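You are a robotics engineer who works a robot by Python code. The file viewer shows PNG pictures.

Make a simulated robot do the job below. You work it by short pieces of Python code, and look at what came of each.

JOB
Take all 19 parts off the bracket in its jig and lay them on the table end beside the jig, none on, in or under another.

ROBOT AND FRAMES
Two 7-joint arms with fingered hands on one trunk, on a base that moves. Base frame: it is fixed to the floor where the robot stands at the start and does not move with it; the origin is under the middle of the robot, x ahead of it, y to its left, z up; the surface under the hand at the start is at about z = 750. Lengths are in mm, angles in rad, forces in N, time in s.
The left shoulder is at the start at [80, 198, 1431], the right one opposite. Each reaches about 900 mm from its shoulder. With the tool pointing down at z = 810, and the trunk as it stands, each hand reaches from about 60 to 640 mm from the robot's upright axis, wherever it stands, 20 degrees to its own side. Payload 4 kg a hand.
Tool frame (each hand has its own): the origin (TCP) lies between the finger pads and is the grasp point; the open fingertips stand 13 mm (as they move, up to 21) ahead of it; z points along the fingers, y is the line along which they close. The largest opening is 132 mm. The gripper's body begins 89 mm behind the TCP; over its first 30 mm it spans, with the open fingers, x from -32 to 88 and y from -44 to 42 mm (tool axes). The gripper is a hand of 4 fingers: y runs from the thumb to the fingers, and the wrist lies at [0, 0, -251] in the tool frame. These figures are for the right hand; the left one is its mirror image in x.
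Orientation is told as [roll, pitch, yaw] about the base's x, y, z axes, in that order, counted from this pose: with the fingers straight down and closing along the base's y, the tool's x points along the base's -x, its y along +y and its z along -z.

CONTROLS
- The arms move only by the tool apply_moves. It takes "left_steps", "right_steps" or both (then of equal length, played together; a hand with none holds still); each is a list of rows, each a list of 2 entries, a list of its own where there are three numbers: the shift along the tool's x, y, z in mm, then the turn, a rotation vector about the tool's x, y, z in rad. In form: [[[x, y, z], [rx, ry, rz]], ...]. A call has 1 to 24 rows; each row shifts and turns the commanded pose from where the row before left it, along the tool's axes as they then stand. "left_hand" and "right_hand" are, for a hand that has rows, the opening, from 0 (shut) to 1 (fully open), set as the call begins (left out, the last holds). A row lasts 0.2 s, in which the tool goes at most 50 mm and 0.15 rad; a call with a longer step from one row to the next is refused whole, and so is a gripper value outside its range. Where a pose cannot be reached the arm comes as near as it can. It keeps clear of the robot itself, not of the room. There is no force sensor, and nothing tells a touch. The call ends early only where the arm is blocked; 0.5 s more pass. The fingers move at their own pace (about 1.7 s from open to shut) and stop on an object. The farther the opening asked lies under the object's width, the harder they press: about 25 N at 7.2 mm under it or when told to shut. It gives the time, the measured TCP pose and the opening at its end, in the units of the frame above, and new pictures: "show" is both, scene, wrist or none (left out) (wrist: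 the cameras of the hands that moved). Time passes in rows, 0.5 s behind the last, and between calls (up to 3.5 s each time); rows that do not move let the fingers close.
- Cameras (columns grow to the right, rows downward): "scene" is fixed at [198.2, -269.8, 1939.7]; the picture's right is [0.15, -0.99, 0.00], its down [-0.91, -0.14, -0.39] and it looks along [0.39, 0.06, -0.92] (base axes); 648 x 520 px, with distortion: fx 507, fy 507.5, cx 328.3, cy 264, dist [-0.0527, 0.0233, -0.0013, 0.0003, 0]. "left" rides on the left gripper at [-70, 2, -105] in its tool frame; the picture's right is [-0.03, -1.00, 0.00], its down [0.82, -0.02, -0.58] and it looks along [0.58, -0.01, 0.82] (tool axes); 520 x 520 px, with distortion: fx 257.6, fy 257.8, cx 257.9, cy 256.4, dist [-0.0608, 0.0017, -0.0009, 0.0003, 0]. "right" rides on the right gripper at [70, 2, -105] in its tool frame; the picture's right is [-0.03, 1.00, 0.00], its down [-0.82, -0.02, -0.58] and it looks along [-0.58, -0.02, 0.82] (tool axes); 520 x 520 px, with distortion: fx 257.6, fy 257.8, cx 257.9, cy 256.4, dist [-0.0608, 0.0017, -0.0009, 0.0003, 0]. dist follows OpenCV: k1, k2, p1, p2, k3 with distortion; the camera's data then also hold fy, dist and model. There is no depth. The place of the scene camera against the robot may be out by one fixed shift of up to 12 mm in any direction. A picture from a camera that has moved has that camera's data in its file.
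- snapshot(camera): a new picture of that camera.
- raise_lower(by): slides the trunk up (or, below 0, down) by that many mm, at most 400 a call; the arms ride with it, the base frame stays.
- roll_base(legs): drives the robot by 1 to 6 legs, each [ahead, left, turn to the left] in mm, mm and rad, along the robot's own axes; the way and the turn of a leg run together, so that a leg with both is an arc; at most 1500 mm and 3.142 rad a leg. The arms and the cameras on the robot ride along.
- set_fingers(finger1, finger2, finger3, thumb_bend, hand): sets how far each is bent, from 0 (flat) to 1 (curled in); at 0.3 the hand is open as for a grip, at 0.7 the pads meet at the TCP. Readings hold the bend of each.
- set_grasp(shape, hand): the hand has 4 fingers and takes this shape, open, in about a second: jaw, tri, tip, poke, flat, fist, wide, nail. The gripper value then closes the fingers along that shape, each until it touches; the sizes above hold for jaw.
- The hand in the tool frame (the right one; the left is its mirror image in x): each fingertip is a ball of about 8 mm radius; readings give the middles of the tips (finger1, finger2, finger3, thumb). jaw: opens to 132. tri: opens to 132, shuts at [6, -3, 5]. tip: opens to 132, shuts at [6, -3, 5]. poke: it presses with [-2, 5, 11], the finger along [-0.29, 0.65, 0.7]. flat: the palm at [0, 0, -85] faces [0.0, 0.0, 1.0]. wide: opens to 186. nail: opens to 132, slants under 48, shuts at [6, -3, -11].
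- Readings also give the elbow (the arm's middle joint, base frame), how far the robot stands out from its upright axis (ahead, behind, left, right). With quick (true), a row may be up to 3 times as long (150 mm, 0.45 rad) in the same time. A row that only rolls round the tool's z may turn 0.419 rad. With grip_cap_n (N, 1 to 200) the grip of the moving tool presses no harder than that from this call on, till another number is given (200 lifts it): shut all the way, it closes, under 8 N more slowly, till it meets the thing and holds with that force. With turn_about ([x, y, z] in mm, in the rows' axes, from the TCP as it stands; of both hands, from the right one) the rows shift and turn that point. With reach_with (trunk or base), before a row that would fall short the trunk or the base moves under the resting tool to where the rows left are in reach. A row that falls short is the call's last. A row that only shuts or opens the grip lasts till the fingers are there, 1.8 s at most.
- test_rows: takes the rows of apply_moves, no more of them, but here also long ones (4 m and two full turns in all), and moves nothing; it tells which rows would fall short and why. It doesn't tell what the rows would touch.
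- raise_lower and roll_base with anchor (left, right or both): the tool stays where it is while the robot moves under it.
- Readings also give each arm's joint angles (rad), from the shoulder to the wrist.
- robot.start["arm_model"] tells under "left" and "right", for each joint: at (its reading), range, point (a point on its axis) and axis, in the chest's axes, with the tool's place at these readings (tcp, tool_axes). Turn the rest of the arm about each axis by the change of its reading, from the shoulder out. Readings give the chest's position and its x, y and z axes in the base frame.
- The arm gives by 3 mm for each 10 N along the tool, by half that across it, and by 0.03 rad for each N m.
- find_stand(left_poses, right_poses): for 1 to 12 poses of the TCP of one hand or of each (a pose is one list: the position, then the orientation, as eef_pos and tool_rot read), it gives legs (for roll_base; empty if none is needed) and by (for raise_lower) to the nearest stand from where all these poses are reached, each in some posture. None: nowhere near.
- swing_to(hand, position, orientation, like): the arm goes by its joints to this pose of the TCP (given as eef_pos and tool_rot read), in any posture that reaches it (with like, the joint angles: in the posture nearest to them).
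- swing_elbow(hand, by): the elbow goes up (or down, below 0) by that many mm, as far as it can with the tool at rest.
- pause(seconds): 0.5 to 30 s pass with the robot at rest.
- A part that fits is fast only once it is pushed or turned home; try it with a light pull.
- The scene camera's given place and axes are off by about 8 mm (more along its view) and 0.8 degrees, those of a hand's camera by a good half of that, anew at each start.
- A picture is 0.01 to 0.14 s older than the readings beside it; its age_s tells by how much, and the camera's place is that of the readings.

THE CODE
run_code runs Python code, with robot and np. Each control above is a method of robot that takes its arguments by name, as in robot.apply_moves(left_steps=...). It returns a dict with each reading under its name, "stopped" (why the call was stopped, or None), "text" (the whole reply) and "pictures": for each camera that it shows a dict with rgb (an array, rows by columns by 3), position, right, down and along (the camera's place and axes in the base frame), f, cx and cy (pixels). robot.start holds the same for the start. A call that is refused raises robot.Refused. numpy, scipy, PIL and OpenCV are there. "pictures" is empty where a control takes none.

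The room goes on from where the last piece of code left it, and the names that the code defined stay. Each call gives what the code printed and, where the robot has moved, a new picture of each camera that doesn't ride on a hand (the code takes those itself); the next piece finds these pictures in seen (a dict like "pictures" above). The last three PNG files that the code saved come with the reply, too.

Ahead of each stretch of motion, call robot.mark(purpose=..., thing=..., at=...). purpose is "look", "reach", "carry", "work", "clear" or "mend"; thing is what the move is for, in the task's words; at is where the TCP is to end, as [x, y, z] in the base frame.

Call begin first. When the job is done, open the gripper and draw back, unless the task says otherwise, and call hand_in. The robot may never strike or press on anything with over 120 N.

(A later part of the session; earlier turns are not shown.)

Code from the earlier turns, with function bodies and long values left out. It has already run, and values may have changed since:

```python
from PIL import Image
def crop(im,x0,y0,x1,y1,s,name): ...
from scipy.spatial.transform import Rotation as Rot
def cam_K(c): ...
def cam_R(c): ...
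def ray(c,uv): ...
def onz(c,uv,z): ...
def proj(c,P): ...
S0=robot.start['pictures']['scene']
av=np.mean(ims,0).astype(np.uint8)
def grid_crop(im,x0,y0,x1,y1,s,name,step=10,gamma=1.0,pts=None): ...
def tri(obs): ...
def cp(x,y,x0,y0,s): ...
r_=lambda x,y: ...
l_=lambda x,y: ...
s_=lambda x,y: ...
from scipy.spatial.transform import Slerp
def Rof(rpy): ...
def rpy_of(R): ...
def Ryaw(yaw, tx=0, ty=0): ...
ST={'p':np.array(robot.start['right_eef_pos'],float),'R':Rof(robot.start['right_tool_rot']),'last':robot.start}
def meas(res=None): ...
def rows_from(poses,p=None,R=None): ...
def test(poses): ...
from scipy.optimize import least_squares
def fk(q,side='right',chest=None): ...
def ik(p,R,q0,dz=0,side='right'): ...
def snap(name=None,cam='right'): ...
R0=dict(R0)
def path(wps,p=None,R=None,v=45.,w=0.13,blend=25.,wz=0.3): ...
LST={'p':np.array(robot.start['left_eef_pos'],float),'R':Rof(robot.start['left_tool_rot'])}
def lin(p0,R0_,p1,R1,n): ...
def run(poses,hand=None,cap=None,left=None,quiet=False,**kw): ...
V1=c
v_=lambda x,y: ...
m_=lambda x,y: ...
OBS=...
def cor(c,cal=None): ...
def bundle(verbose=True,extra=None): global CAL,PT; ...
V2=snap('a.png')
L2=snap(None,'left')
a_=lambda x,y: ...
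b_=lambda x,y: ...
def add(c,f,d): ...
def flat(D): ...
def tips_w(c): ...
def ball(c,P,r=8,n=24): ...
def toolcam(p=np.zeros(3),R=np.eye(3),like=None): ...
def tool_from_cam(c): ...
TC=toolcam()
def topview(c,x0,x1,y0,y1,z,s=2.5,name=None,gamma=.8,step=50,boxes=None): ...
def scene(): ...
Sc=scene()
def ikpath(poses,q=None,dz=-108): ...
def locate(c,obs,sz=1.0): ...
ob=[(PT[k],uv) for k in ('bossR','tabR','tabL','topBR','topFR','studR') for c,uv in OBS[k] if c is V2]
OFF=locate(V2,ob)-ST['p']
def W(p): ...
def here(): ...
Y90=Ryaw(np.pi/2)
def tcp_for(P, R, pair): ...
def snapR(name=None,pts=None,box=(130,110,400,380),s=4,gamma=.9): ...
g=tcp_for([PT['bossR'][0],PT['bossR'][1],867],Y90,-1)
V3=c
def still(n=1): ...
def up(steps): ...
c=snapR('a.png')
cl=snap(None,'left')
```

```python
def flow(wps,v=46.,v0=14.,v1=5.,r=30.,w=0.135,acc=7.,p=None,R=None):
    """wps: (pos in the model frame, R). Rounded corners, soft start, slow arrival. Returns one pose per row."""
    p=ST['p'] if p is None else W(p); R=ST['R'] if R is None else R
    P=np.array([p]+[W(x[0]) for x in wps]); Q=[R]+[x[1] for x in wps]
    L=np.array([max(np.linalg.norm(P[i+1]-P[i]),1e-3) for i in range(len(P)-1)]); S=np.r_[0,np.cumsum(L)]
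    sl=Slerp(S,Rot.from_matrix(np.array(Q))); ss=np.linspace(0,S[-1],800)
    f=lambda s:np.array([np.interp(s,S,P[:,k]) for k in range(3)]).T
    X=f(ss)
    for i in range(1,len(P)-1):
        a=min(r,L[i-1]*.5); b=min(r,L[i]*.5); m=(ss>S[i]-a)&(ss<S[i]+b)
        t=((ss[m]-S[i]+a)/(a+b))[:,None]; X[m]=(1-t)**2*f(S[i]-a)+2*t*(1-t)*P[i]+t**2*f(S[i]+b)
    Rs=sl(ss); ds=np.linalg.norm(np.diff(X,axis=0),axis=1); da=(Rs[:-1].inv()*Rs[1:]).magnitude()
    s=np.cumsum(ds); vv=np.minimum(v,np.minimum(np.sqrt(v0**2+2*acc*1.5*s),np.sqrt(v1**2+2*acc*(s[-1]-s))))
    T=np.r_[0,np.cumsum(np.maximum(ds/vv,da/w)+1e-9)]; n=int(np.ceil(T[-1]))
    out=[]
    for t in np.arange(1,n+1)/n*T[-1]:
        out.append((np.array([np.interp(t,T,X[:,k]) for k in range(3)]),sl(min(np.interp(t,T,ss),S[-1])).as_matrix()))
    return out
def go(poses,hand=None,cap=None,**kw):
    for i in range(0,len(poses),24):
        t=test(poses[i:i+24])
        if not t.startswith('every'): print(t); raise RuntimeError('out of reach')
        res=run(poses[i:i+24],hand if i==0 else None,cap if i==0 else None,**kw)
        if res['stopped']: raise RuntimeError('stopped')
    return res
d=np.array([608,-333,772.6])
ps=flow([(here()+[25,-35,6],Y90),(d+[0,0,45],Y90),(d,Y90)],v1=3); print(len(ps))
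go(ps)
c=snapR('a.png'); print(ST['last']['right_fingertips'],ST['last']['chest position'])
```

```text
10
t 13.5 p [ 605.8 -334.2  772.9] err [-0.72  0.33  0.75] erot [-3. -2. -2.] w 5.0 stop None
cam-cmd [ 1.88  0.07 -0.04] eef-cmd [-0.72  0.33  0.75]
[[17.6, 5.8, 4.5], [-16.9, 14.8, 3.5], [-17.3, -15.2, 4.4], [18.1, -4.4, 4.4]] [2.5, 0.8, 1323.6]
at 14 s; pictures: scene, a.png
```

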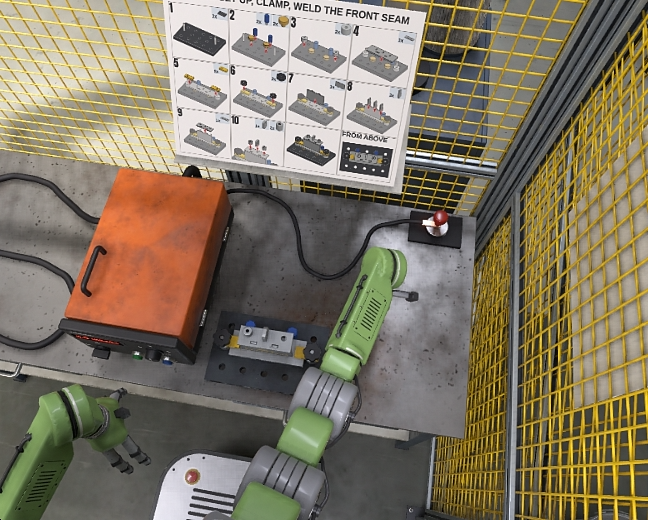

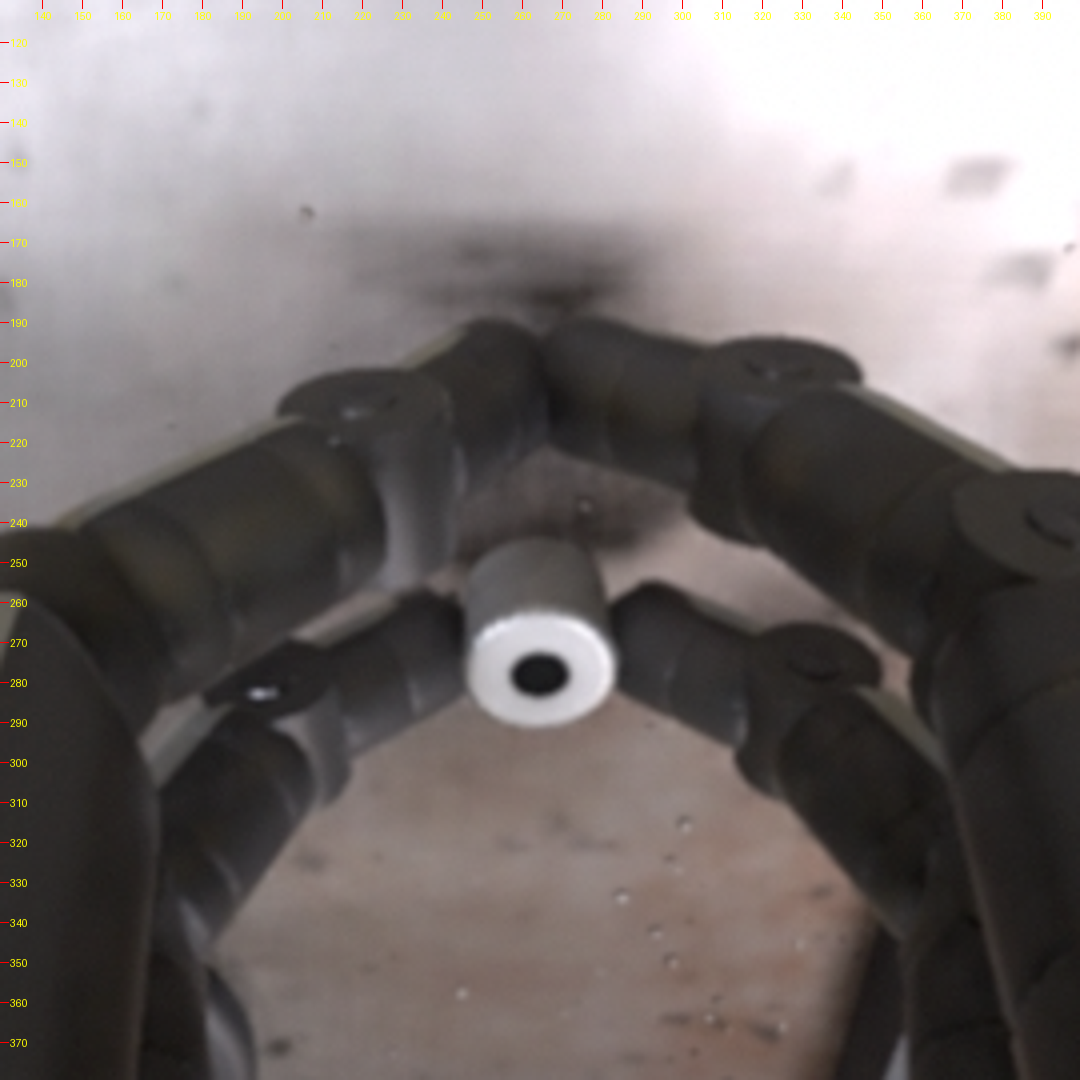

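```python
V4=c
robot.mark(purpose='clear',thing='right boss',at=[608,-333,773])
run(still(),hand=0.25)
c=snapR('a.png'); print(ST['last']['right_fingertips'])
def darkc(im,u,v,r=9):
    g=im[v-r:v+r+1,u-r:u+r+1].astype(float).mean(2); w=np.clip(np.percentile(g,80)*.6-g,0,None); Y,X=np.mgrid[v-r:v+r+1,u-r:u+r+1]
    return np.array([(w*X).sum(),(w*Y).sum()])/w.sum()
print(darkc(V3['rgb'],265,277),darkc(V4['rgb'],264,278),darkc(c['rgb'],264,277))
```

```text
t 14.7 p [ 605.7 -333.9  773. ] err [-0.82  0.63  0.85] erot [-3. -4. -2.] w 33.6 stop None
cam-cmd [1.99 0.19 0.17] eef-cmd [-0.82  0.63  0.85]
[[17.8, 23.7, 4.7], [-18.2, 24.7, 4.7], [-17.9, -24.9, 5.7], [17.5, -23.8, 5.1]]
[264.77 277.14] [264.47 278.36] [264.54 273.91]
at 15 s; pictures: scene, a.png
```

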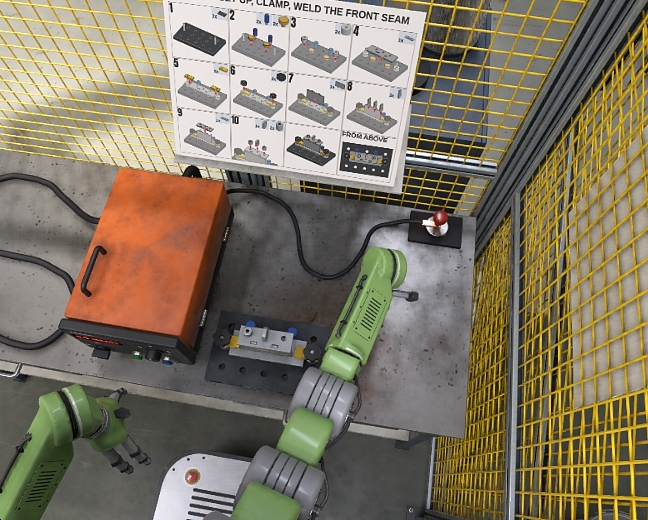

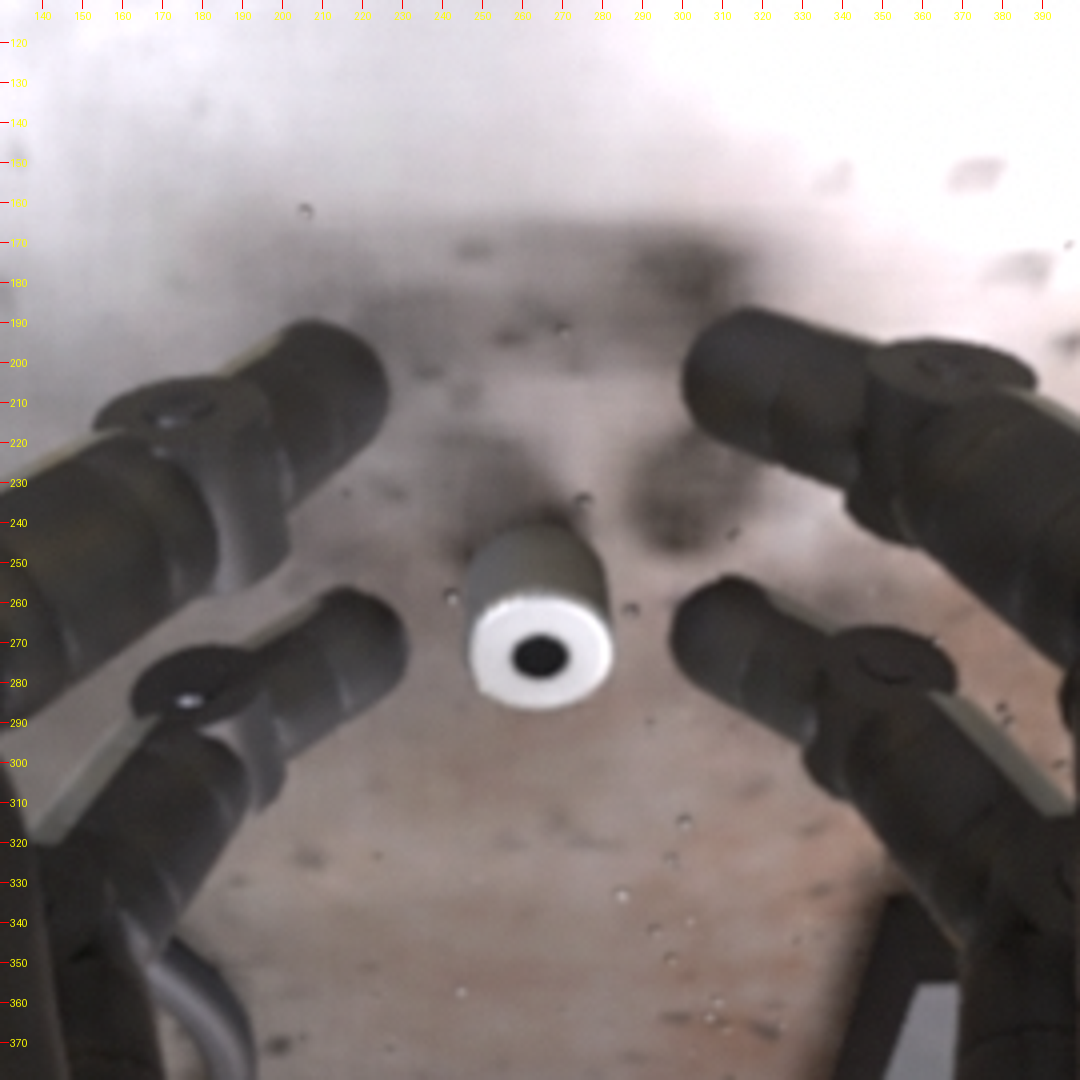

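```python
ZT=750.5
g=tcp_for([PT['bossL'][0],PT['bossL'][1],867],Y90,+1)
robot.mark(purpose='reach',thing='left boss on the bracket',at=[float(v) for v in g])
ps=flow([(here()+[0,0,60],Y90),([510,-190,915],Y90),([g[0],g[1],915],Y90),(g,Y90)],r=25); print(len(ps))
go(ps)
c=snapR('a.png'); print(darkc(c['rgb'],263,212,11), proj(cor(TC),[18,0,-1.1]))
```

```text
14
t 18.5 p [474.4 -46.  870.6] err [ 0.02  0.9  -0.95] erot [-5. -2. -2.] w 34.2 stop None
cam-cmd [ 2.76  1.73 -2.25] eef-cmd [ 0.02  0.9  -0.95]
[264.88 211.62] [[263.67 212.83]]
at 19 s; pictures: scene, a.png
```

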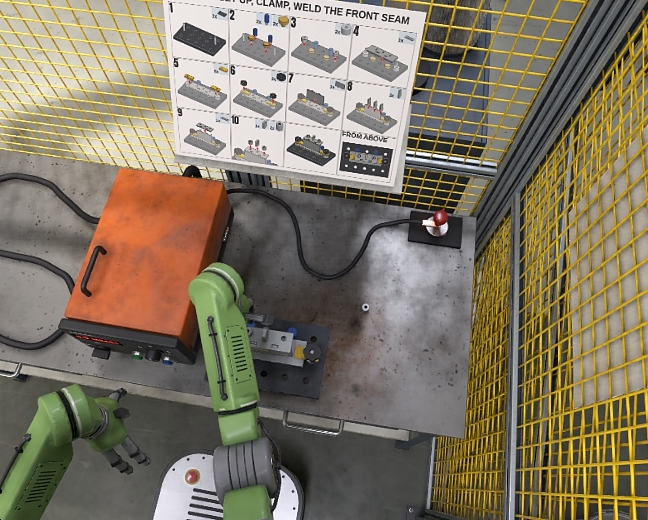

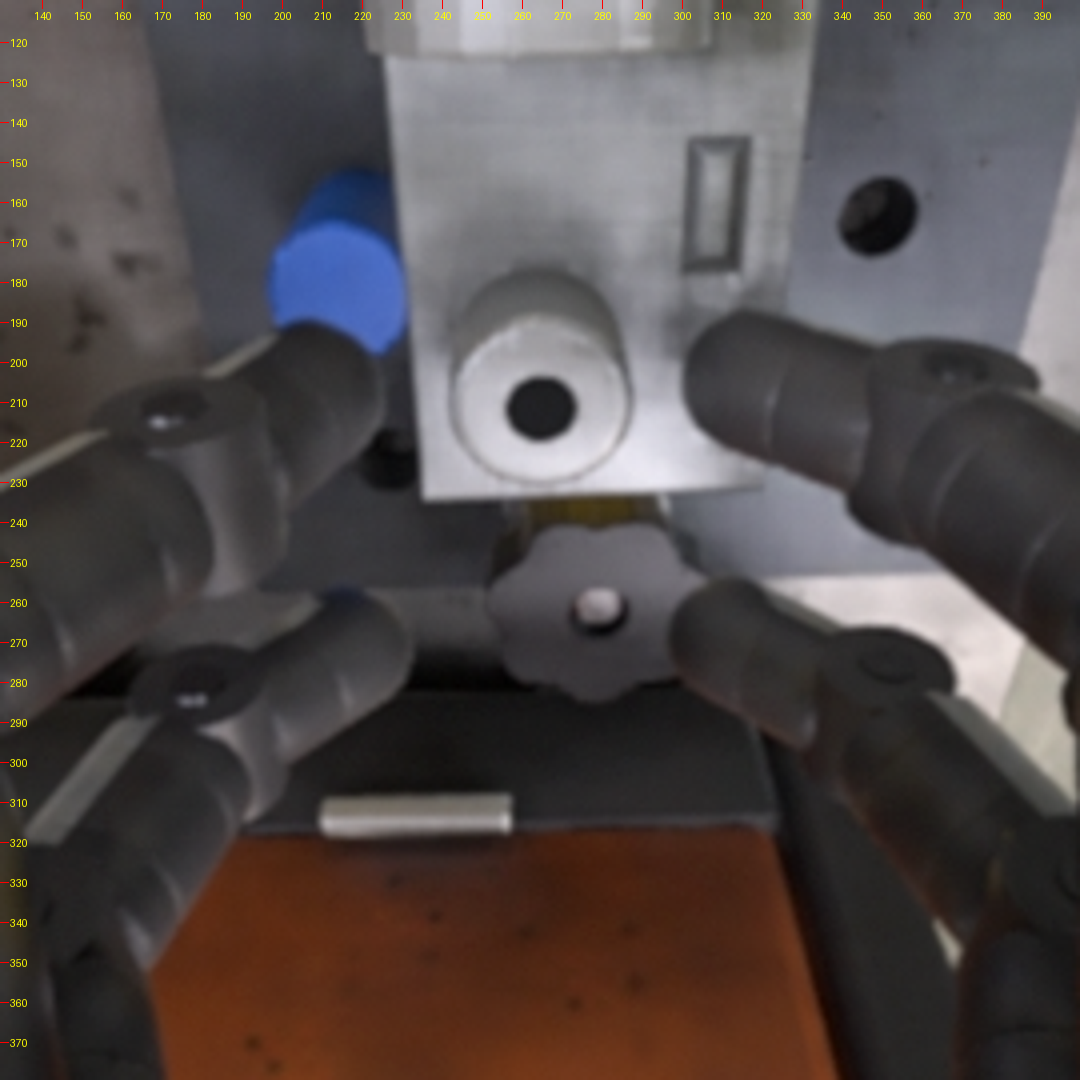

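```python
V5=c
d=np.array([608,-255,768.8])
robot.mark(purpose='carry',thing='left boss',at=[float(v) for v in d])
h=here()
ps=still()+flow([(h+[0,0,48],Y90),([540,-150,915],Y90),(d+[0,0,50],Y90),(d,Y90)],v0=3,v1=3,r=25); print(len(ps))
go(ps,hand=0,cap=15)
c=snapR('a.png'); print(darkc(c['rgb'],263,212,11),ST['last']['right_fingertips'])
```

```text
14
t 23.0 p [ 607.6 -256.8  768.4] err [ 1.08 -0.27  0.05] erot [-3. -4. -2.] w 0.3 stop None
cam-cmd [ 2.71 -0.89 -1.39] eef-cmd [ 1.08 -0.27  0.05]
[270.07 207.95] [[17.4, 6.8, 5.1], [-18.4, 4.7, 4.9], [-18.1, -4.7, 5.2], [18.1, -2.8, 4.5]]
at 23 s; pictures: scene, a.png
```

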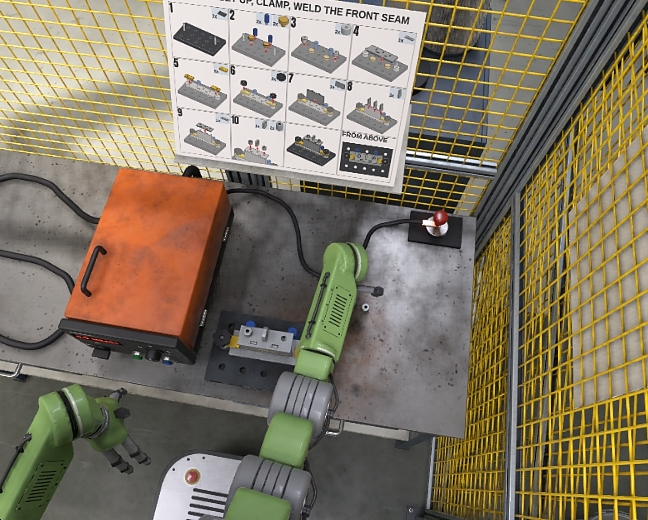

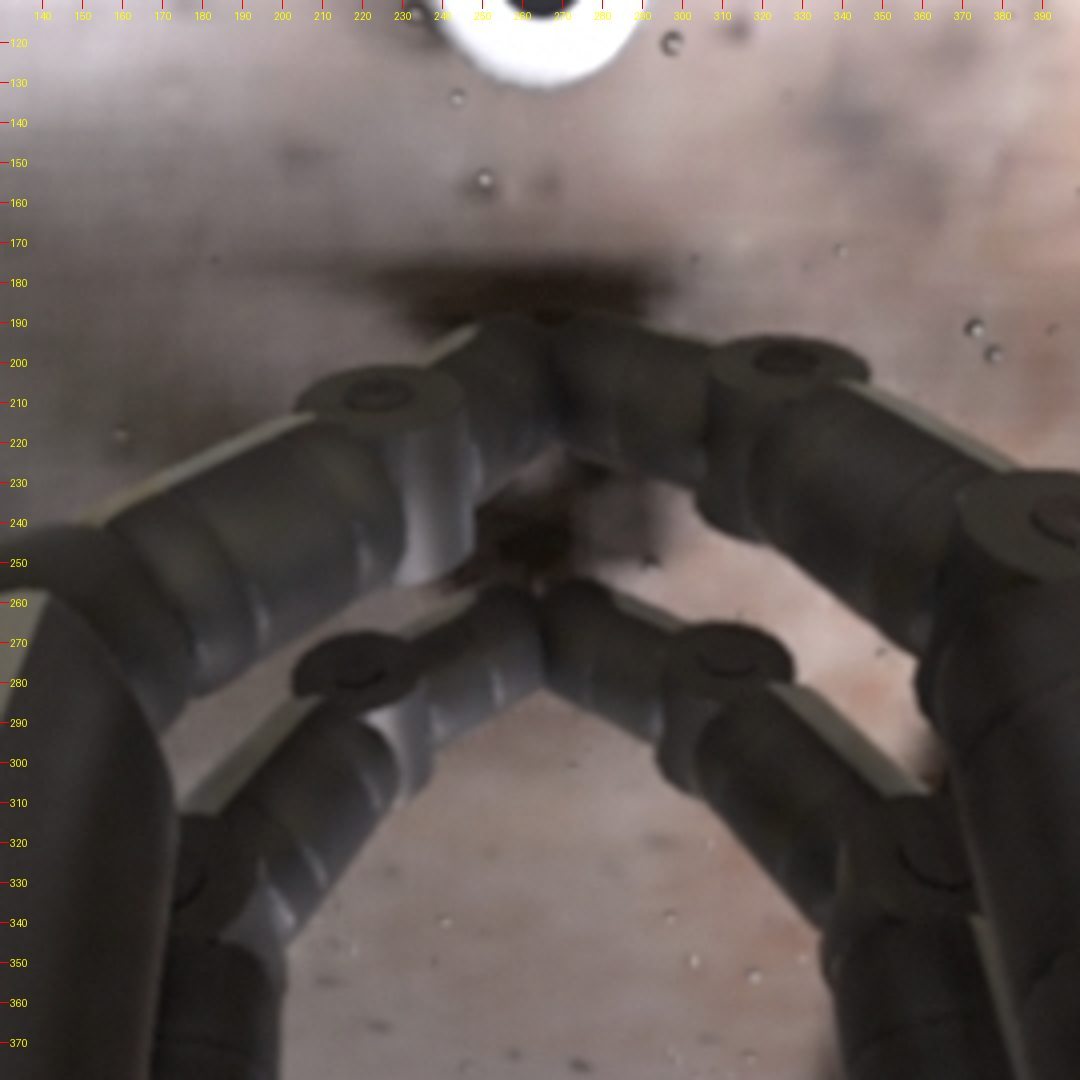

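```python
cl=snap(None,'left')
A=grid_crop(cl['rgb'],220,340,360,480,5,'b.png');B=grid_crop(L2['rgb'],220,340,360,480,5,'b.png')
Image.fromarray(np.hstack([np.array(B),np.array(A)])).save('b.png')
Sc=scene()
A=grid_crop(Sc['rgb'],205,305,305,385,7,'a.png');B=grid_crop(av,205,305,305,385,7,'a.png')
Image.fromarray(np.hstack([np.array(B),np.array(A)])).save('a.png')
print(ST['last']['text'])
print(np.array([r[0] for r in rows_from(ps[1:],ps[0][0],ps[0][1])]))
```

```text
time_s: 23.0
left_eef_pos: [226.7, 132.0, 889.7]
left_tool_rot: [0.002, 0.004, 2.197]
left_grip_width: 131.7
left_shape: jaw
left_bend: [0.3, 0.3, 0.3, 0.3]
left_fingertips: [[-17.6, 74.0, 4.6], [18.4, 74.2, 5.1], [18.2, -74.1, 4.8], [-18.8, -73.5, 4.9]]
left_joint angles: [-0.422, -0.88, 0.653, 2.243, 1.993, 2.704, -0.101]
left_elbow: [-37.3, 249.9, 1044.7]
right_eef_pos: [607.6, -256.8, 768.4]
right_tool_rot: [-0.004, 0.003, 1.569]
right_grip_width: 0.3
right_shape: tip
right_bend: [0.71, 0.71, 0.71, 0.7]
right_fingertips: [[17.4, 6.8, 5.1], [-18.4, 4.7, 4.9], [-18.1, -4.7, 5.2], [18.1, -2.8, 4.5]]
right_joint angles: [0.112, 0.506, 0.311, 0.654, 0.545, -1.768, -2.704]
right_elbow: [307.2, -225.0, 1083.4]
right joints allow a turn about the tool's z of: [5.76, -0.349]
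trunk travel left (down, up): [-730.0, 110.0]
robot x, y, heading: [2.9, 1.8, 0.002]
stands out: [663.0, 275.0, 325.0, 351.0]
chest position: [1.3, -0.3, 1320.8]
chest axes: [[1.0, 0.0, -0.0016], [0.0, 1.0, 0.0001], [0.0016, -0.0001, 1.0]]
[[  0.     0.    -8.7 ]
 [  0.12  -0.07 -18.72]
 [ 15.09  -9.25 -19.27]
 [ 33.04 -20.26   1.  ]
 [ 38.25 -23.45   1.91]
 [ 34.94 -21.99  16.18]
 [ 29.62 -19.19  27.14]
 [ 26.06 -16.88  23.88]
 [ 21.27 -13.77  20.28]
 [ 10.16  -6.58  22.4 ]
 [  1.08  -0.7   19.  ]
 [  0.     0.    12.4 ]
 [  0.     0.     5.72]]
at 26 s; pictures: b.png, a.png
```

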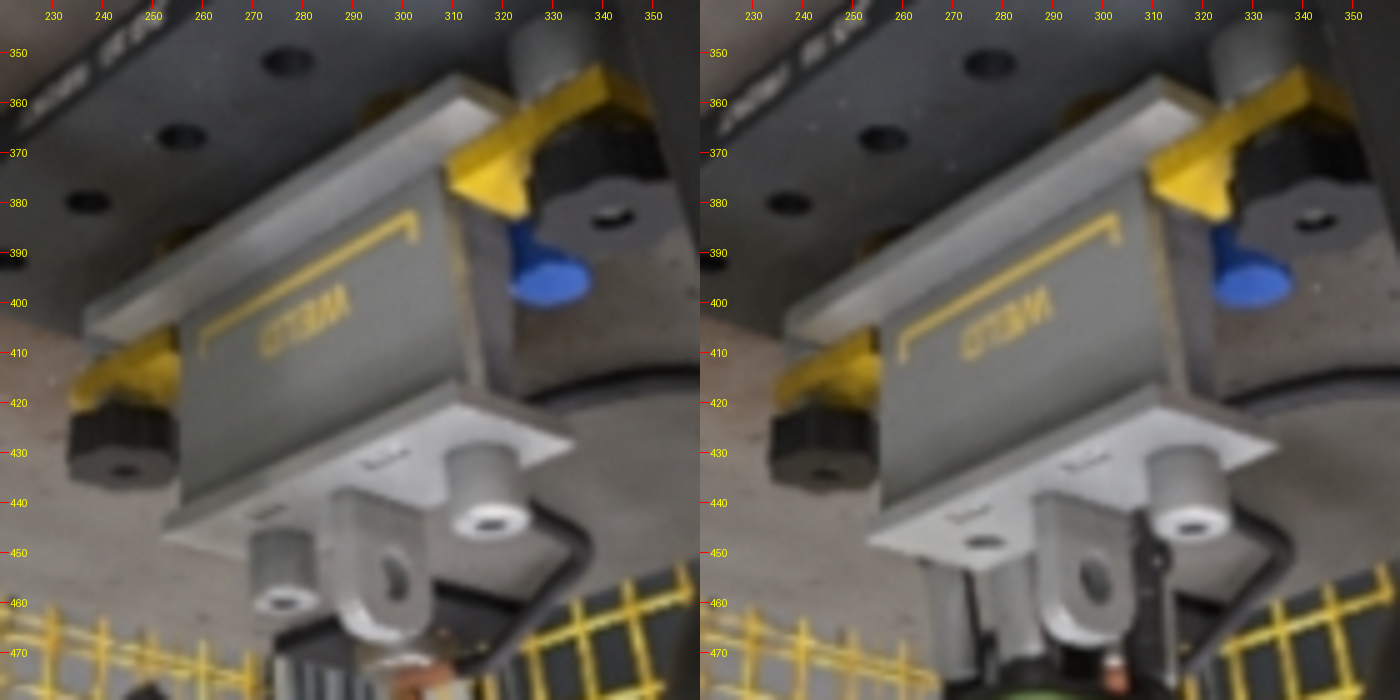

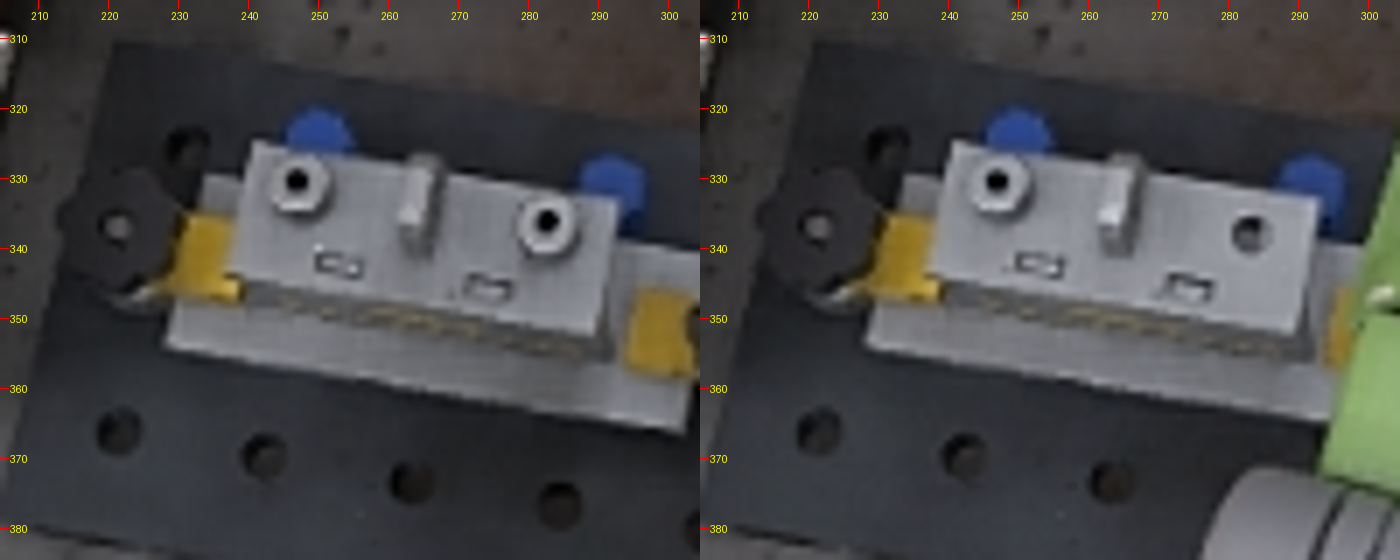

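```python
g=tcp_for([PT['bossL'][0]-.4,PT['bossL'][1]-.5,866.5],Y90,+1)
robot.mark(purpose='mend',thing='left boss on the bracket',at=[float(v) for v in g])
ps=flow([(here()+[0,0,60],Y90),([520,-150,915],Y90),([g[0],g[1],915],Y90),(g,Y90)],r=25); print(len(ps))
go(ps,hand=0.25)
c=snapR(); print(darkc(c['rgb'],263,212,11), proj(cor(TC),[18,0,-1.6]))
run(still(),hand=0,cap=200)
c=snapR('a.png'); print(darkc(c['rgb'],263,212,11),ST['last']['right_fingertips'])
```

```text
12
t 28.9 p [475.9 -44.5 869.8] err [ 1.92  2.9  -1.25] erot [-5. -2. -2.] w 33.1 stop None
cam-cmd [ 3.13  1.85 -0.33] eef-cmd [ 1.92  2.9  -1.25]
[266.36 210.73] [[263.7  213.34]]
t 30.2 p [475.8 -44.3 869. ] err [ 1.82  3.1  -2.05] erot [-5. -2. -2.] w 11.7 stop None
cam-cmd [ 4.01  2.24 -0.64] eef-cmd [ 1.82  3.1  -2.05]
[267.46 209.61] [[18.2, 19.2, 5.3], [-18.1, 9.2, 5.0], [-18.3, -9.5, 5.1], [17.7, -14.6, 5.3]]
at 30 s; pictures: scene, a.png
```

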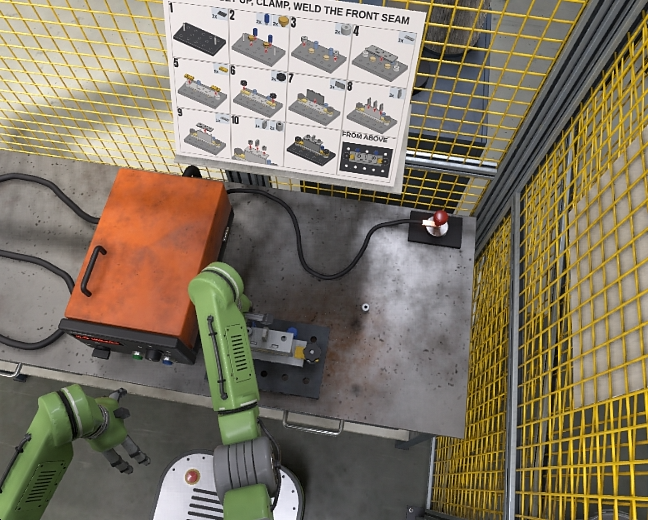

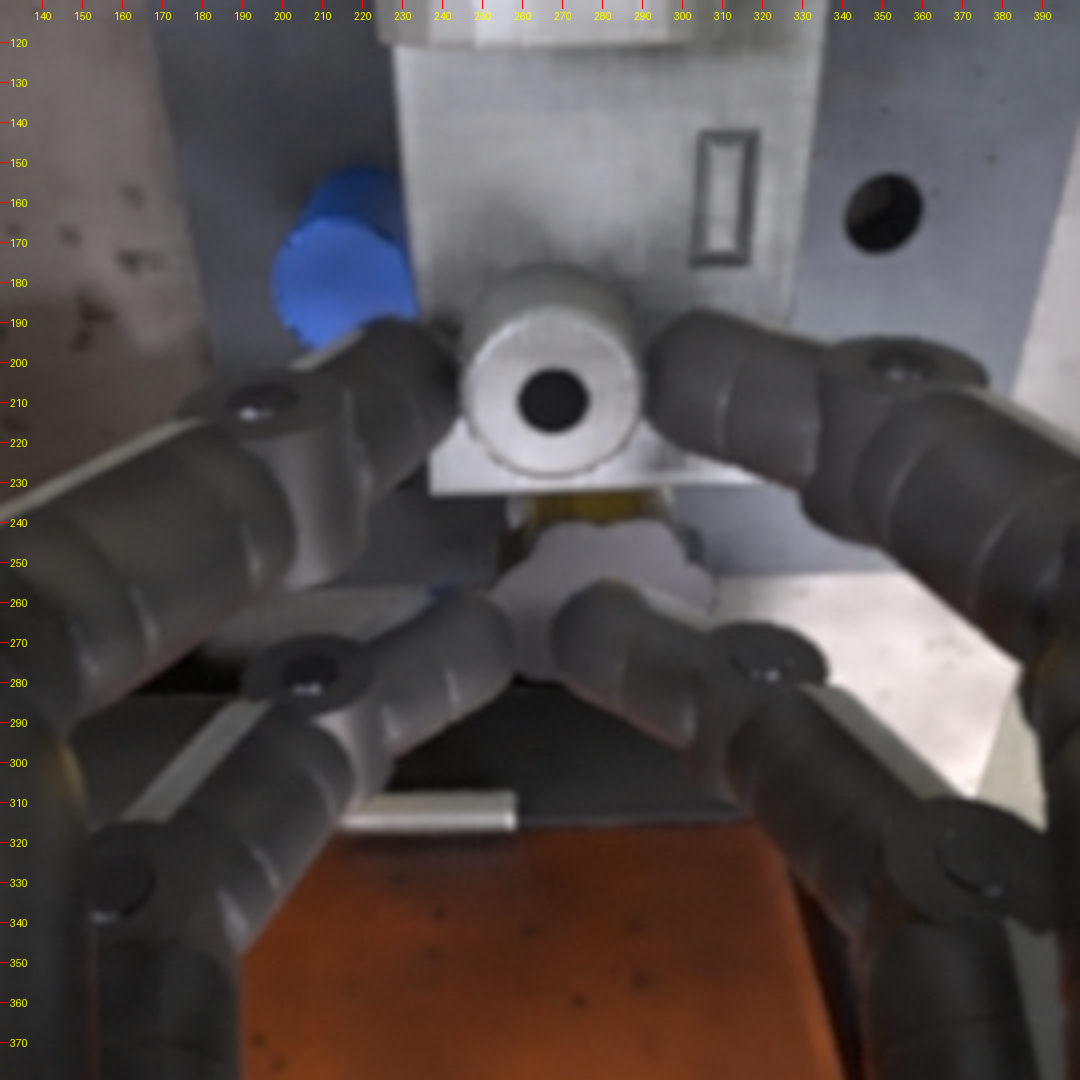

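```python
c=snapR('b.png'); print(darkc(c['rgb'],267,210,11))
robot.mark(purpose='carry',thing='left boss',at=[608,-255,769])
run(up([1,2,3,4,6]))
c=snapR('a.png'); print(darkc(c['rgb'],265,210,11),ST['last']['right_fingertips'])
```

```text
cam-cmd [ 4.01  2.24 -0.64] eef-cmd [ 1.82  3.1  -2.05]
[267.96 209.61]
t 31.6 p [475.9 -45.4 885.1] err [ 1.92  2.   -1.95] erot [-3. -4. -2.] w 10.6 stop None
cam-cmd [ 3.71  1.21 -2.19] eef-cmd [ 1.92  2.   -1.95]
[268.76 208.94] [[17.8, 17.0, 3.7], [-18.1, 4.3, 4.0], [-17.4, -4.6, 4.4], [17.9, -11.7, 4.2]]
at 32 s; pictures: scene, b.png, a.png
```

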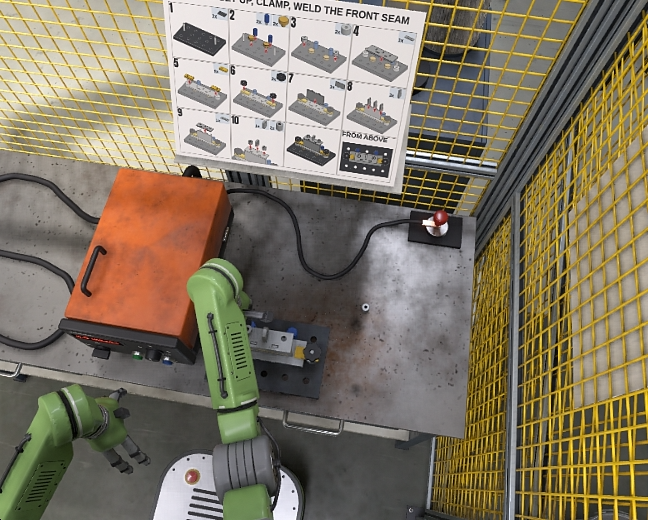

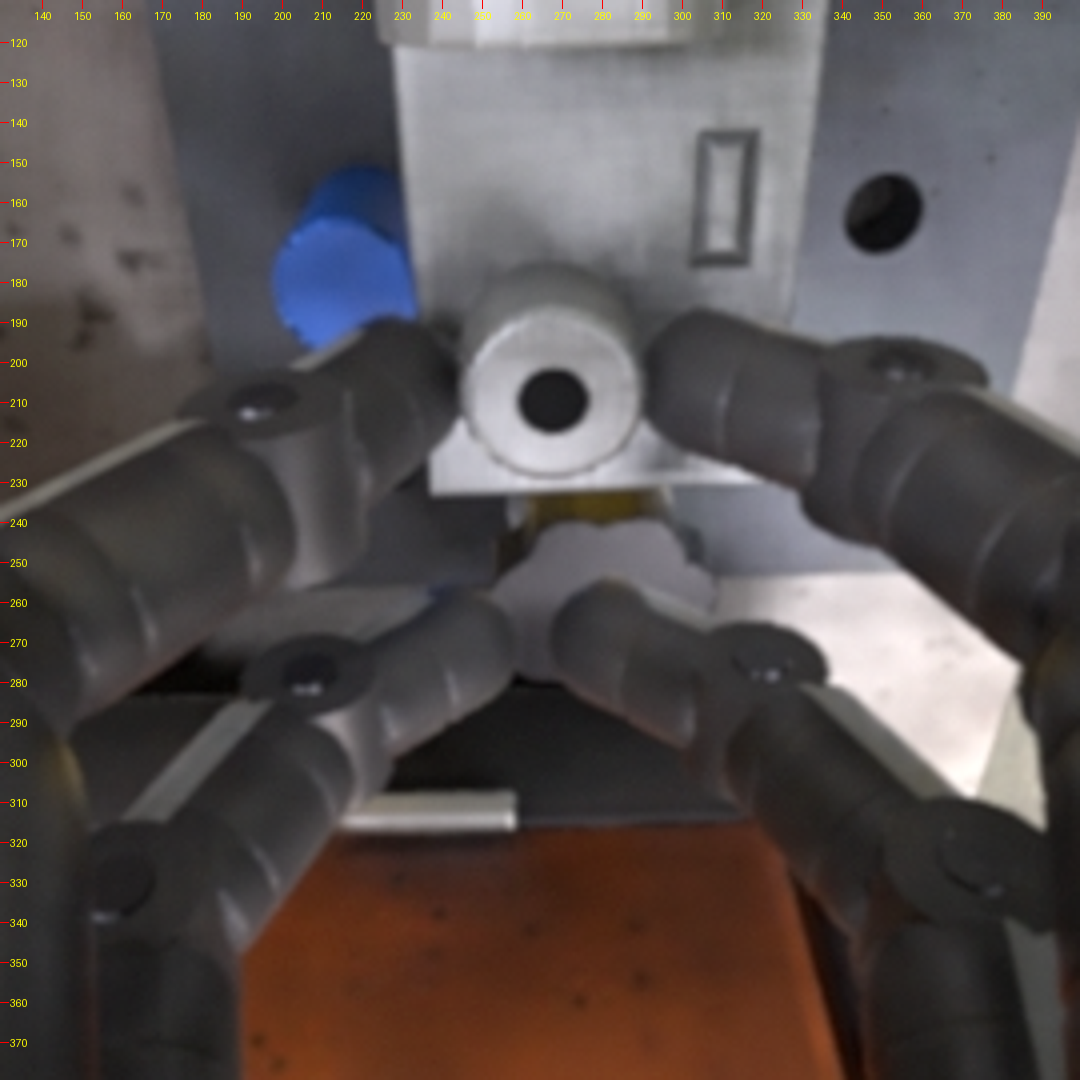

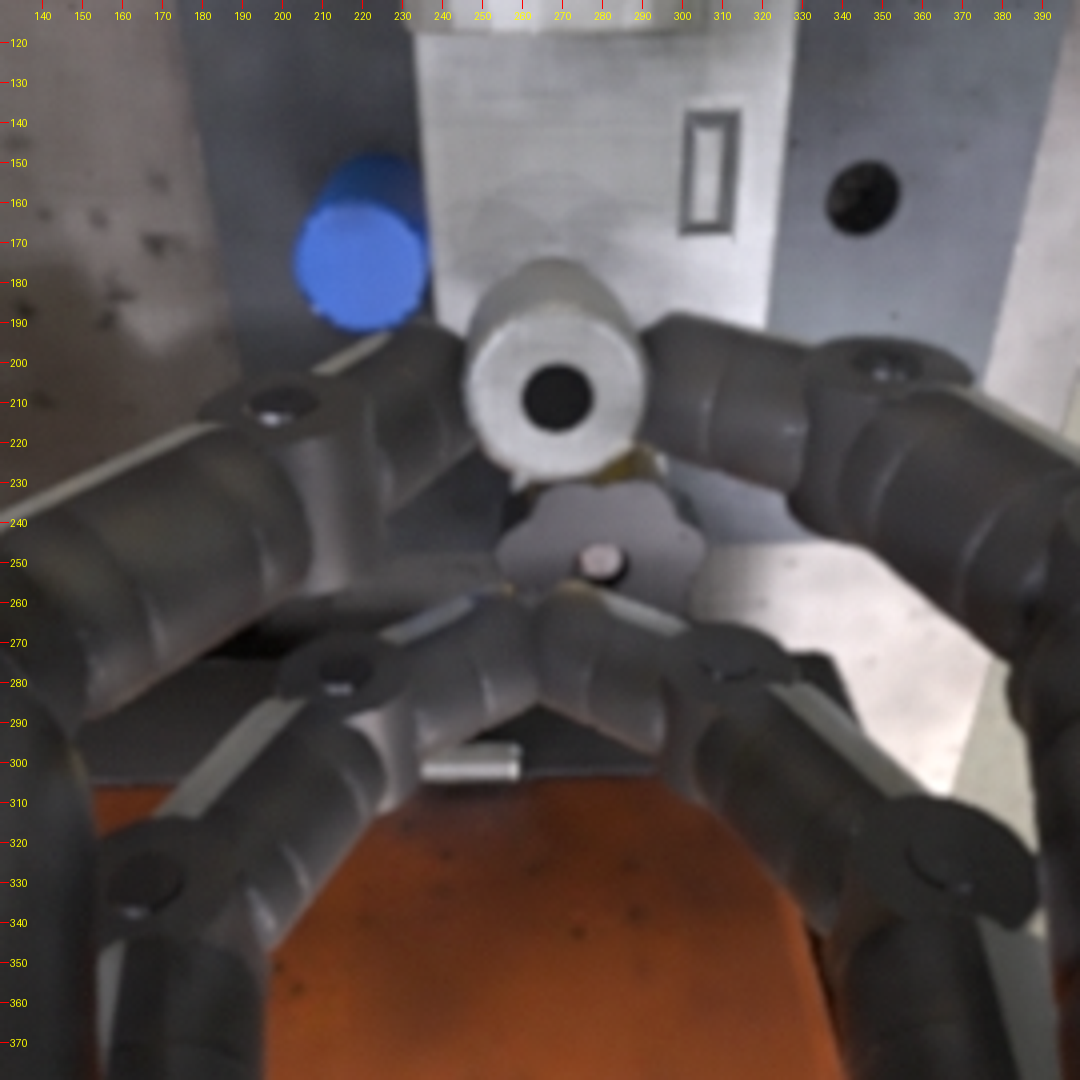

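```python
d=np.array([608,-255,768.4]); h=here()
ps=flow([(h+[0,0,32],Y90),([540,-150,915],Y90),(d+[0,0,50],Y90),(d,Y90)],v0=10,v1=3,r=20)
go(ps)
c=snapR(); print(darkc(c['rgb'],268,209,11),ST['last']['right_fingertips'])
robot.mark(purpose='clear',thing='left boss',at=[608,-255,769])
run(still(),hand=0.3)
c=snapR('a.png',box=(130,60,400,330)); print(darkc(c['rgb'],268,209,11),ST['last']['right_fingertips'])
```

```text
t 34.4 p [ 607.5 -256.4  767.7] err [ 0.98  0.13 -0.25] erot [-3. -2. -2.] w 10.5 stop None
cam-cmd [ 2.98 -1.11  0.7 ] eef-cmd [ 0.98  0.13 -0.25]
[269.05 209.04] [[17.5, 16.7, 3.8], [-18.1, 4.3, 4.0], [-17.4, -4.6, 4.4], [17.9, -11.7, 4.2]]
t 35.8 p [ 607.1 -256.8  766.2] err [ 0.58 -0.27 -1.75] erot [-3. -2. -2.] w 40.0 stop None
cam-cmd [ 2.57 -0.41 -1.53] eef-cmd [ 0.58 -0.27 -1.75]
[268.39 210.71] [[17.9, 28.6, 5.0], [-17.2, 28.7, 4.8], [-17.8, -27.7, 5.2], [18.2, -28.7, 4.9]]
at 36 s; pictures: scene, a.png
```

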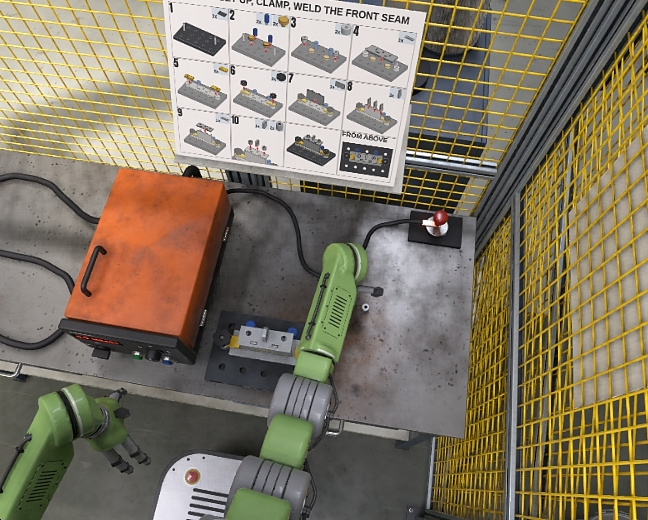

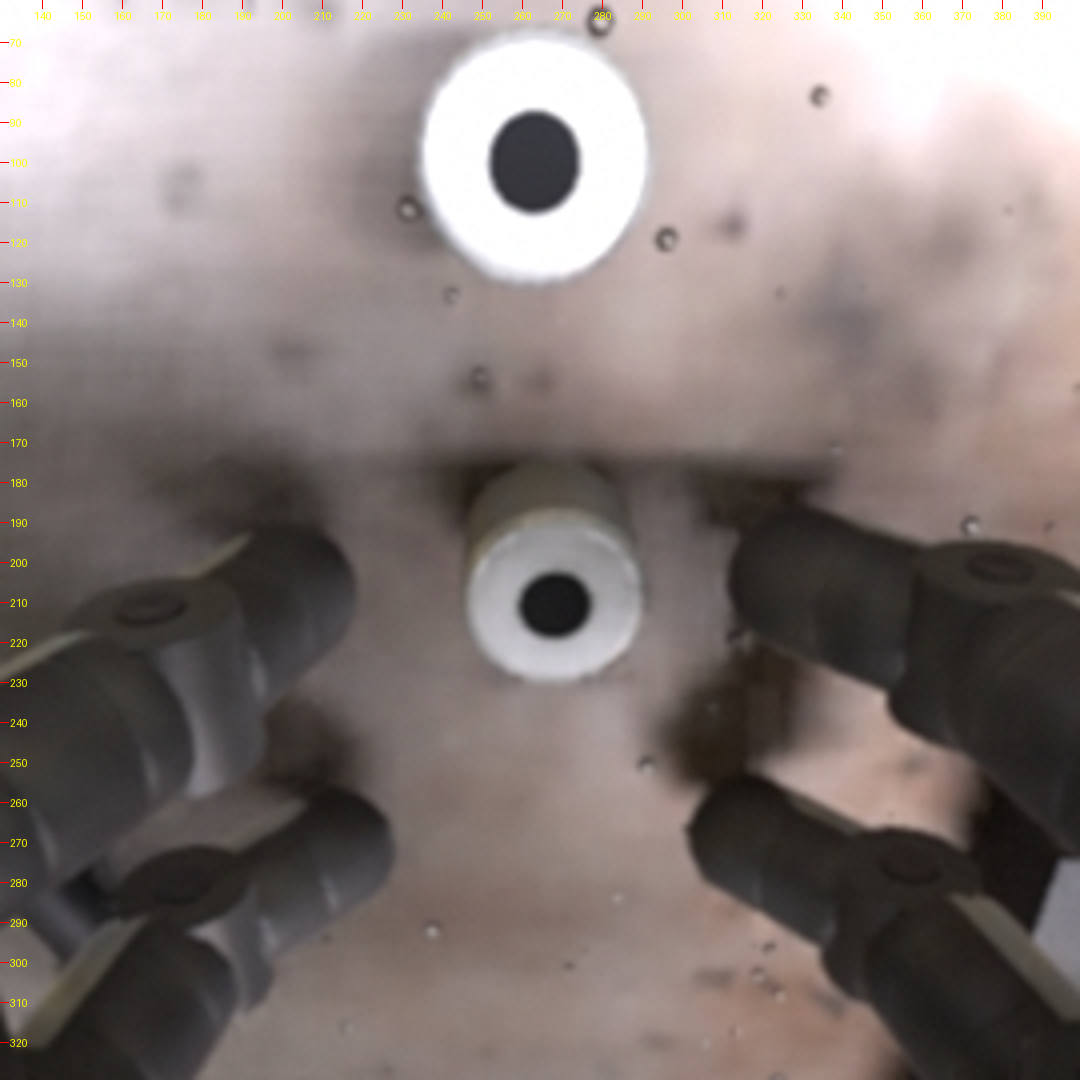

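```python
def fixview(c,obs,sz=1.0):
    p=locate(c,obs,sz); cc=cor(c); cc['position']=cc['position']+(p-tool_from_cam(c)[0]); return cc
q_=lambda x,y:cp(x,y,130,110,4)
v3=fixview(V3,[(PT['bossR'],(264.77,277.14)),(PT['topBR'],q_(423,474)),(PT['topFR'],q_(756,464)),(PT['studR'],q_(604,41)),(PT['bossL'],q_(547,1022)),(PT['topFL'],q_(694,1002)),(PT['topBL'],q_(468,1006))])
print('lug foot',onz(v3,[q_(449,782),q_(626,778)],857))
print('rib foot',onz(v3,[q_(432,353),q_(626,352)],791))
print('web foot',onz(v3,[q_(621,291),q_(646,288)],791))
print('top edge low',onz(v3,[q_(420,452),q_(757,447)],851),onz(v3,[q_(420,452)],852))
print('base',onz(v3,[q_(410,140),q_(767,130)],791))
print('clamp',onz(v3,[q_(517,286),q_(668,283)],801))
print('lug top',onz(v3,[q_(545,945),q_(545,982)],888))
v5=fixview(V5,[(PT['bossL'],(264.88,211.62)),(PT['topBL'],q_(424,501)),(PT['topFL'],q_(763,488)),(PT['studL'],q_(599,604)),(PT['tabL'],q_(716,205))])
print('lug top v5',onz(v5,[q_(367,30),q_(712,50)],874), onz(v5,[q_(540,58)],888))
print('slot',onz(v5,[q_(689,137),q_(751,135),q_(683,273),q_(743,271)],857))
print('welder',onz(v5,[q_(190,838),q_(770,826)],790))
for b in (0.9,1.05):
    print(test([(W([476,-122,900]),Y90),(W([574,-500,800]),Ryaw(np.pi/2,0,b)),(W([574,-500,770]),Ryaw(np.pi/2,0,b))]))
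```

```text
lug foot [[ 490.71 -106.82  857.  ]
 [ 462.22 -106.75  857.  ]]
rib foot [[ 493.93 -152.36  791.  ]
 [ 457.49 -151.51  791.  ]]
web foot [[ 458.81 -163.31  791.  ]
 [ 454.28 -163.75  791.  ]]
top edge low [[ 491.32 -163.26  851.  ]
 [ 446.17 -162.7   851.  ]] [[ 491.21 -163.78  852.  ]]
base [[ 495.   -190.42  791.  ]
 [ 435.13 -190.57  791.  ]]
clamp [[ 477.69 -168.21  801.  ]
 [ 451.85 -168.06  801.  ]]
lug top [[ 476.25 -106.72  888.  ]
 [ 476.31  -97.96  888.  ]]
lug top v5 [[ 490.55 -100.47  874.  ]
 [ 460.25  -98.09  874.  ]] [[475.84 -99.69 888.  ]]
slot [[459.07 -87.22 857.  ]
 [452.37 -87.31 857.  ]
 [458.78 -72.27 857.  ]
 [451.83 -72.36 857.  ]]
welder [[568.96  98.63 790.  ]
 [414.28  98.8  790.  ]]
every row is in reach
right fingertips at the last pose, as now bent (base frame): [[544.0, -516.0, 781.0], [545.0, -494.0, 753.0], [600.0, -494.0, 753.0], [601.0, -516.0, 782.0]]
right hand would fall short: row 3 (row 3: the arm is stretched; short by 12.0 mm and 0.0 rad; the last pose is in reach with the trunk moved by -100.0 mm; with reach_with the robot looks for a place from which the rows are in reach)
right fingertips at the last pose, as now bent (base frame): [[544.0, -515.0, 784.0], [545.0, -497.0, 752.0], [600.0, -497.0, 752.0], [601.0, -515.0, 784.0]]
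at 36 s; pictures: scene
```

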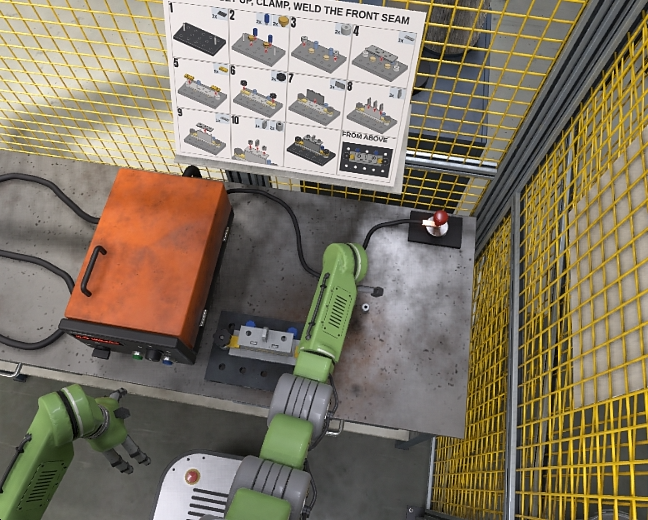

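```python
qj=np.array([-0.2,-0.3,1.0,1.2,1.0,-2.5,-1.9])
for dz in (-170,-200):
    for P,R in (([476,-122,910],Y90),([456,-103,900],Ryaw(0)),([464,2,870],Ryaw(0)),([420,-330,880],Y90),([390,-350,800],Y90),([380,-464,850],Ryaw(1.0))):
        q,e=ik(np.array(P,float),R,qj,dz); print(dz,P,q,round(e,1),fk(q,chest=[0.9,-1.2,1430.7+dz])[2][3])
    for P,R in (([574,-500,768],Ryaw(np.pi/2,0,1.05)),([422,-495,768],Ryaw(np.pi/2,0,0.9)),([650,-340,775],Y90)):
        q,e=ikpath(lin(ST['p'],ST['R'],P,R,4),dz=dz); print(dz,P,q,round(e,1),fk(q,chest=[0.9,-1.2,1430.7+dz])[2][3])
```

```text
-170 [476, -122, 910] [-0.19 -0.32  1.42  0.92  1.19 -2.75 -1.76] 0.0 [ 191.77 -176.85 1058.57]
-170 [456, -103, 900] [-0.25 -0.48  1.63  0.79  1.   -2.52 -0.33] 0.0 [ 167.34 -176.24 1075.94]
-170 [464, 2, 870] [-0.48 -0.22  1.37  0.73  0.92 -2.41 -0.17] 0.0 [ 196.76 -137.5  1062.21]
-170 [420, -330, 880] [ 0.37 -0.44  1.27  1.22  1.26 -2.82 -2.25] 0.0 [ 152.13 -226.27 1022.52]
-170 [390, -350, 800] [ 0.46 -0.38  0.86  1.47  1.02 -2.54 -2.58] 0.0 [ 123.32 -219.51  972.62]
-170 [380, -464, 850] [ 0.73 -0.23  1.04  1.19  1.11 -2.66 -2.18] 0.0 [ 161.   -270.03 1007.72]
-170 [574, -500, 768] [ 0.17  0.52  0.14  0.66 -0.63 -1.55 -2.54] 0.0 [ 291.86 -234.19 1004.6 ]
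-170 [422, -495, 768] [ 0.28 -0.19  0.47  1.34 -0.37 -1.65 -2.86] 0.0 [ 127.83 -212.29  944.75]
-170 [650, -340, 775] [ 0.24  0.85  0.15  0.48  0.56 -1.79 -2.83] 0.0 [ 358.39 -267.53 1089.93]
-200 [476, -122, 910] [-0.19 -0.34  1.59  0.79  1.23 -2.79 -1.72] 0.0 [ 193.15 -176.58 1054.68]
-200 [456, -103, 900] [-0.25 -0.44  1.63  0.84  1.18 -2.73 -0.14] 0.0 [ 174.91 -174.33 1049.96]
-200 [464, 2, 870] [-0.48 -0.23  1.5   0.64  0.96 -2.47 -0.13] 0.0 [ 198.45 -136.61 1053.2 ]
-200 [420, -330, 880] [ 0.37 -0.51  1.5   1.07  1.27 -2.83 -2.24] 0.0 [ 152.43 -226.38 1021.69]
-200 [390, -350, 800] [ 0.46 -0.41  0.98  1.44  1.14 -2.69 -2.46] 0.0 [ 128.16 -221.88  954.53]
-200 [380, -464, 850] [ 0.73 -0.27  1.2   1.1   1.2  -2.75 -2.1 ] 0.0 [ 163.38 -272.14  998.28]
-200 [574, -500, 768] [ 0.17  0.43  0.25  0.76 -0.58 -1.62 -2.62] 0.0 [ 280.94 -232.35  970.38]
-200 [422, -495, 768] [ 0.28 -0.23  0.54  1.39 -0.33 -1.73 -2.9 ] 0.0 [ 127.21 -212.11  919.16]
-200 [650, -340, 775] [ 0.24  0.78  0.27  0.52  0.62 -1.92 -2.76] 0.0 [ 353.75 -266.38 1060.25]
at 36 s; pictures: none, as the robot has not moved
```

```python
g=tcp_for([476.3,-103.2,867.5],Y90,-1)
robot.mark(purpose='reach',thing='lug on the bracket',at=[float(v) for v in g])
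ps=flow([(here()+[0,0,60],Y90),([520,-160,925],Y90),([g[0],g[1],g[2]+74],Y90)],r=30,v1=10)
go(ps,hand=0.32)
res=robot.raise_lower(by=-60); ST['last']=res; ST['p']=ST['p']+[0,0,-60]; LST['p']=LST['p']+[0,0,-60]
print(res['stopped'],res['right_eef_pos'],res['chest position'],res['right_joint angles'])
c=snapR('a.png',[[476.3,-106.8,888],[462,-106.8,857],[490.7,-106.8,857],PT['topBR'],PT['topFR']])
```

```text
t 38.2 p [ 476.7 -122.   946.6] err [1.88 0.73 0.55] erot [-5. -5. -2.] w 41.9 stop None
None [476.6, -121.4, 886.8] [1.0, 0.1, 1263.0] [-0.19, -0.335, 1.379, 0.934, 1.061, -2.601, -1.888]
cam-cmd [4.16 0.83 0.43] eef-cmd [1.78 1.33 0.75]
at 40 s; pictures: scene, a.png
```

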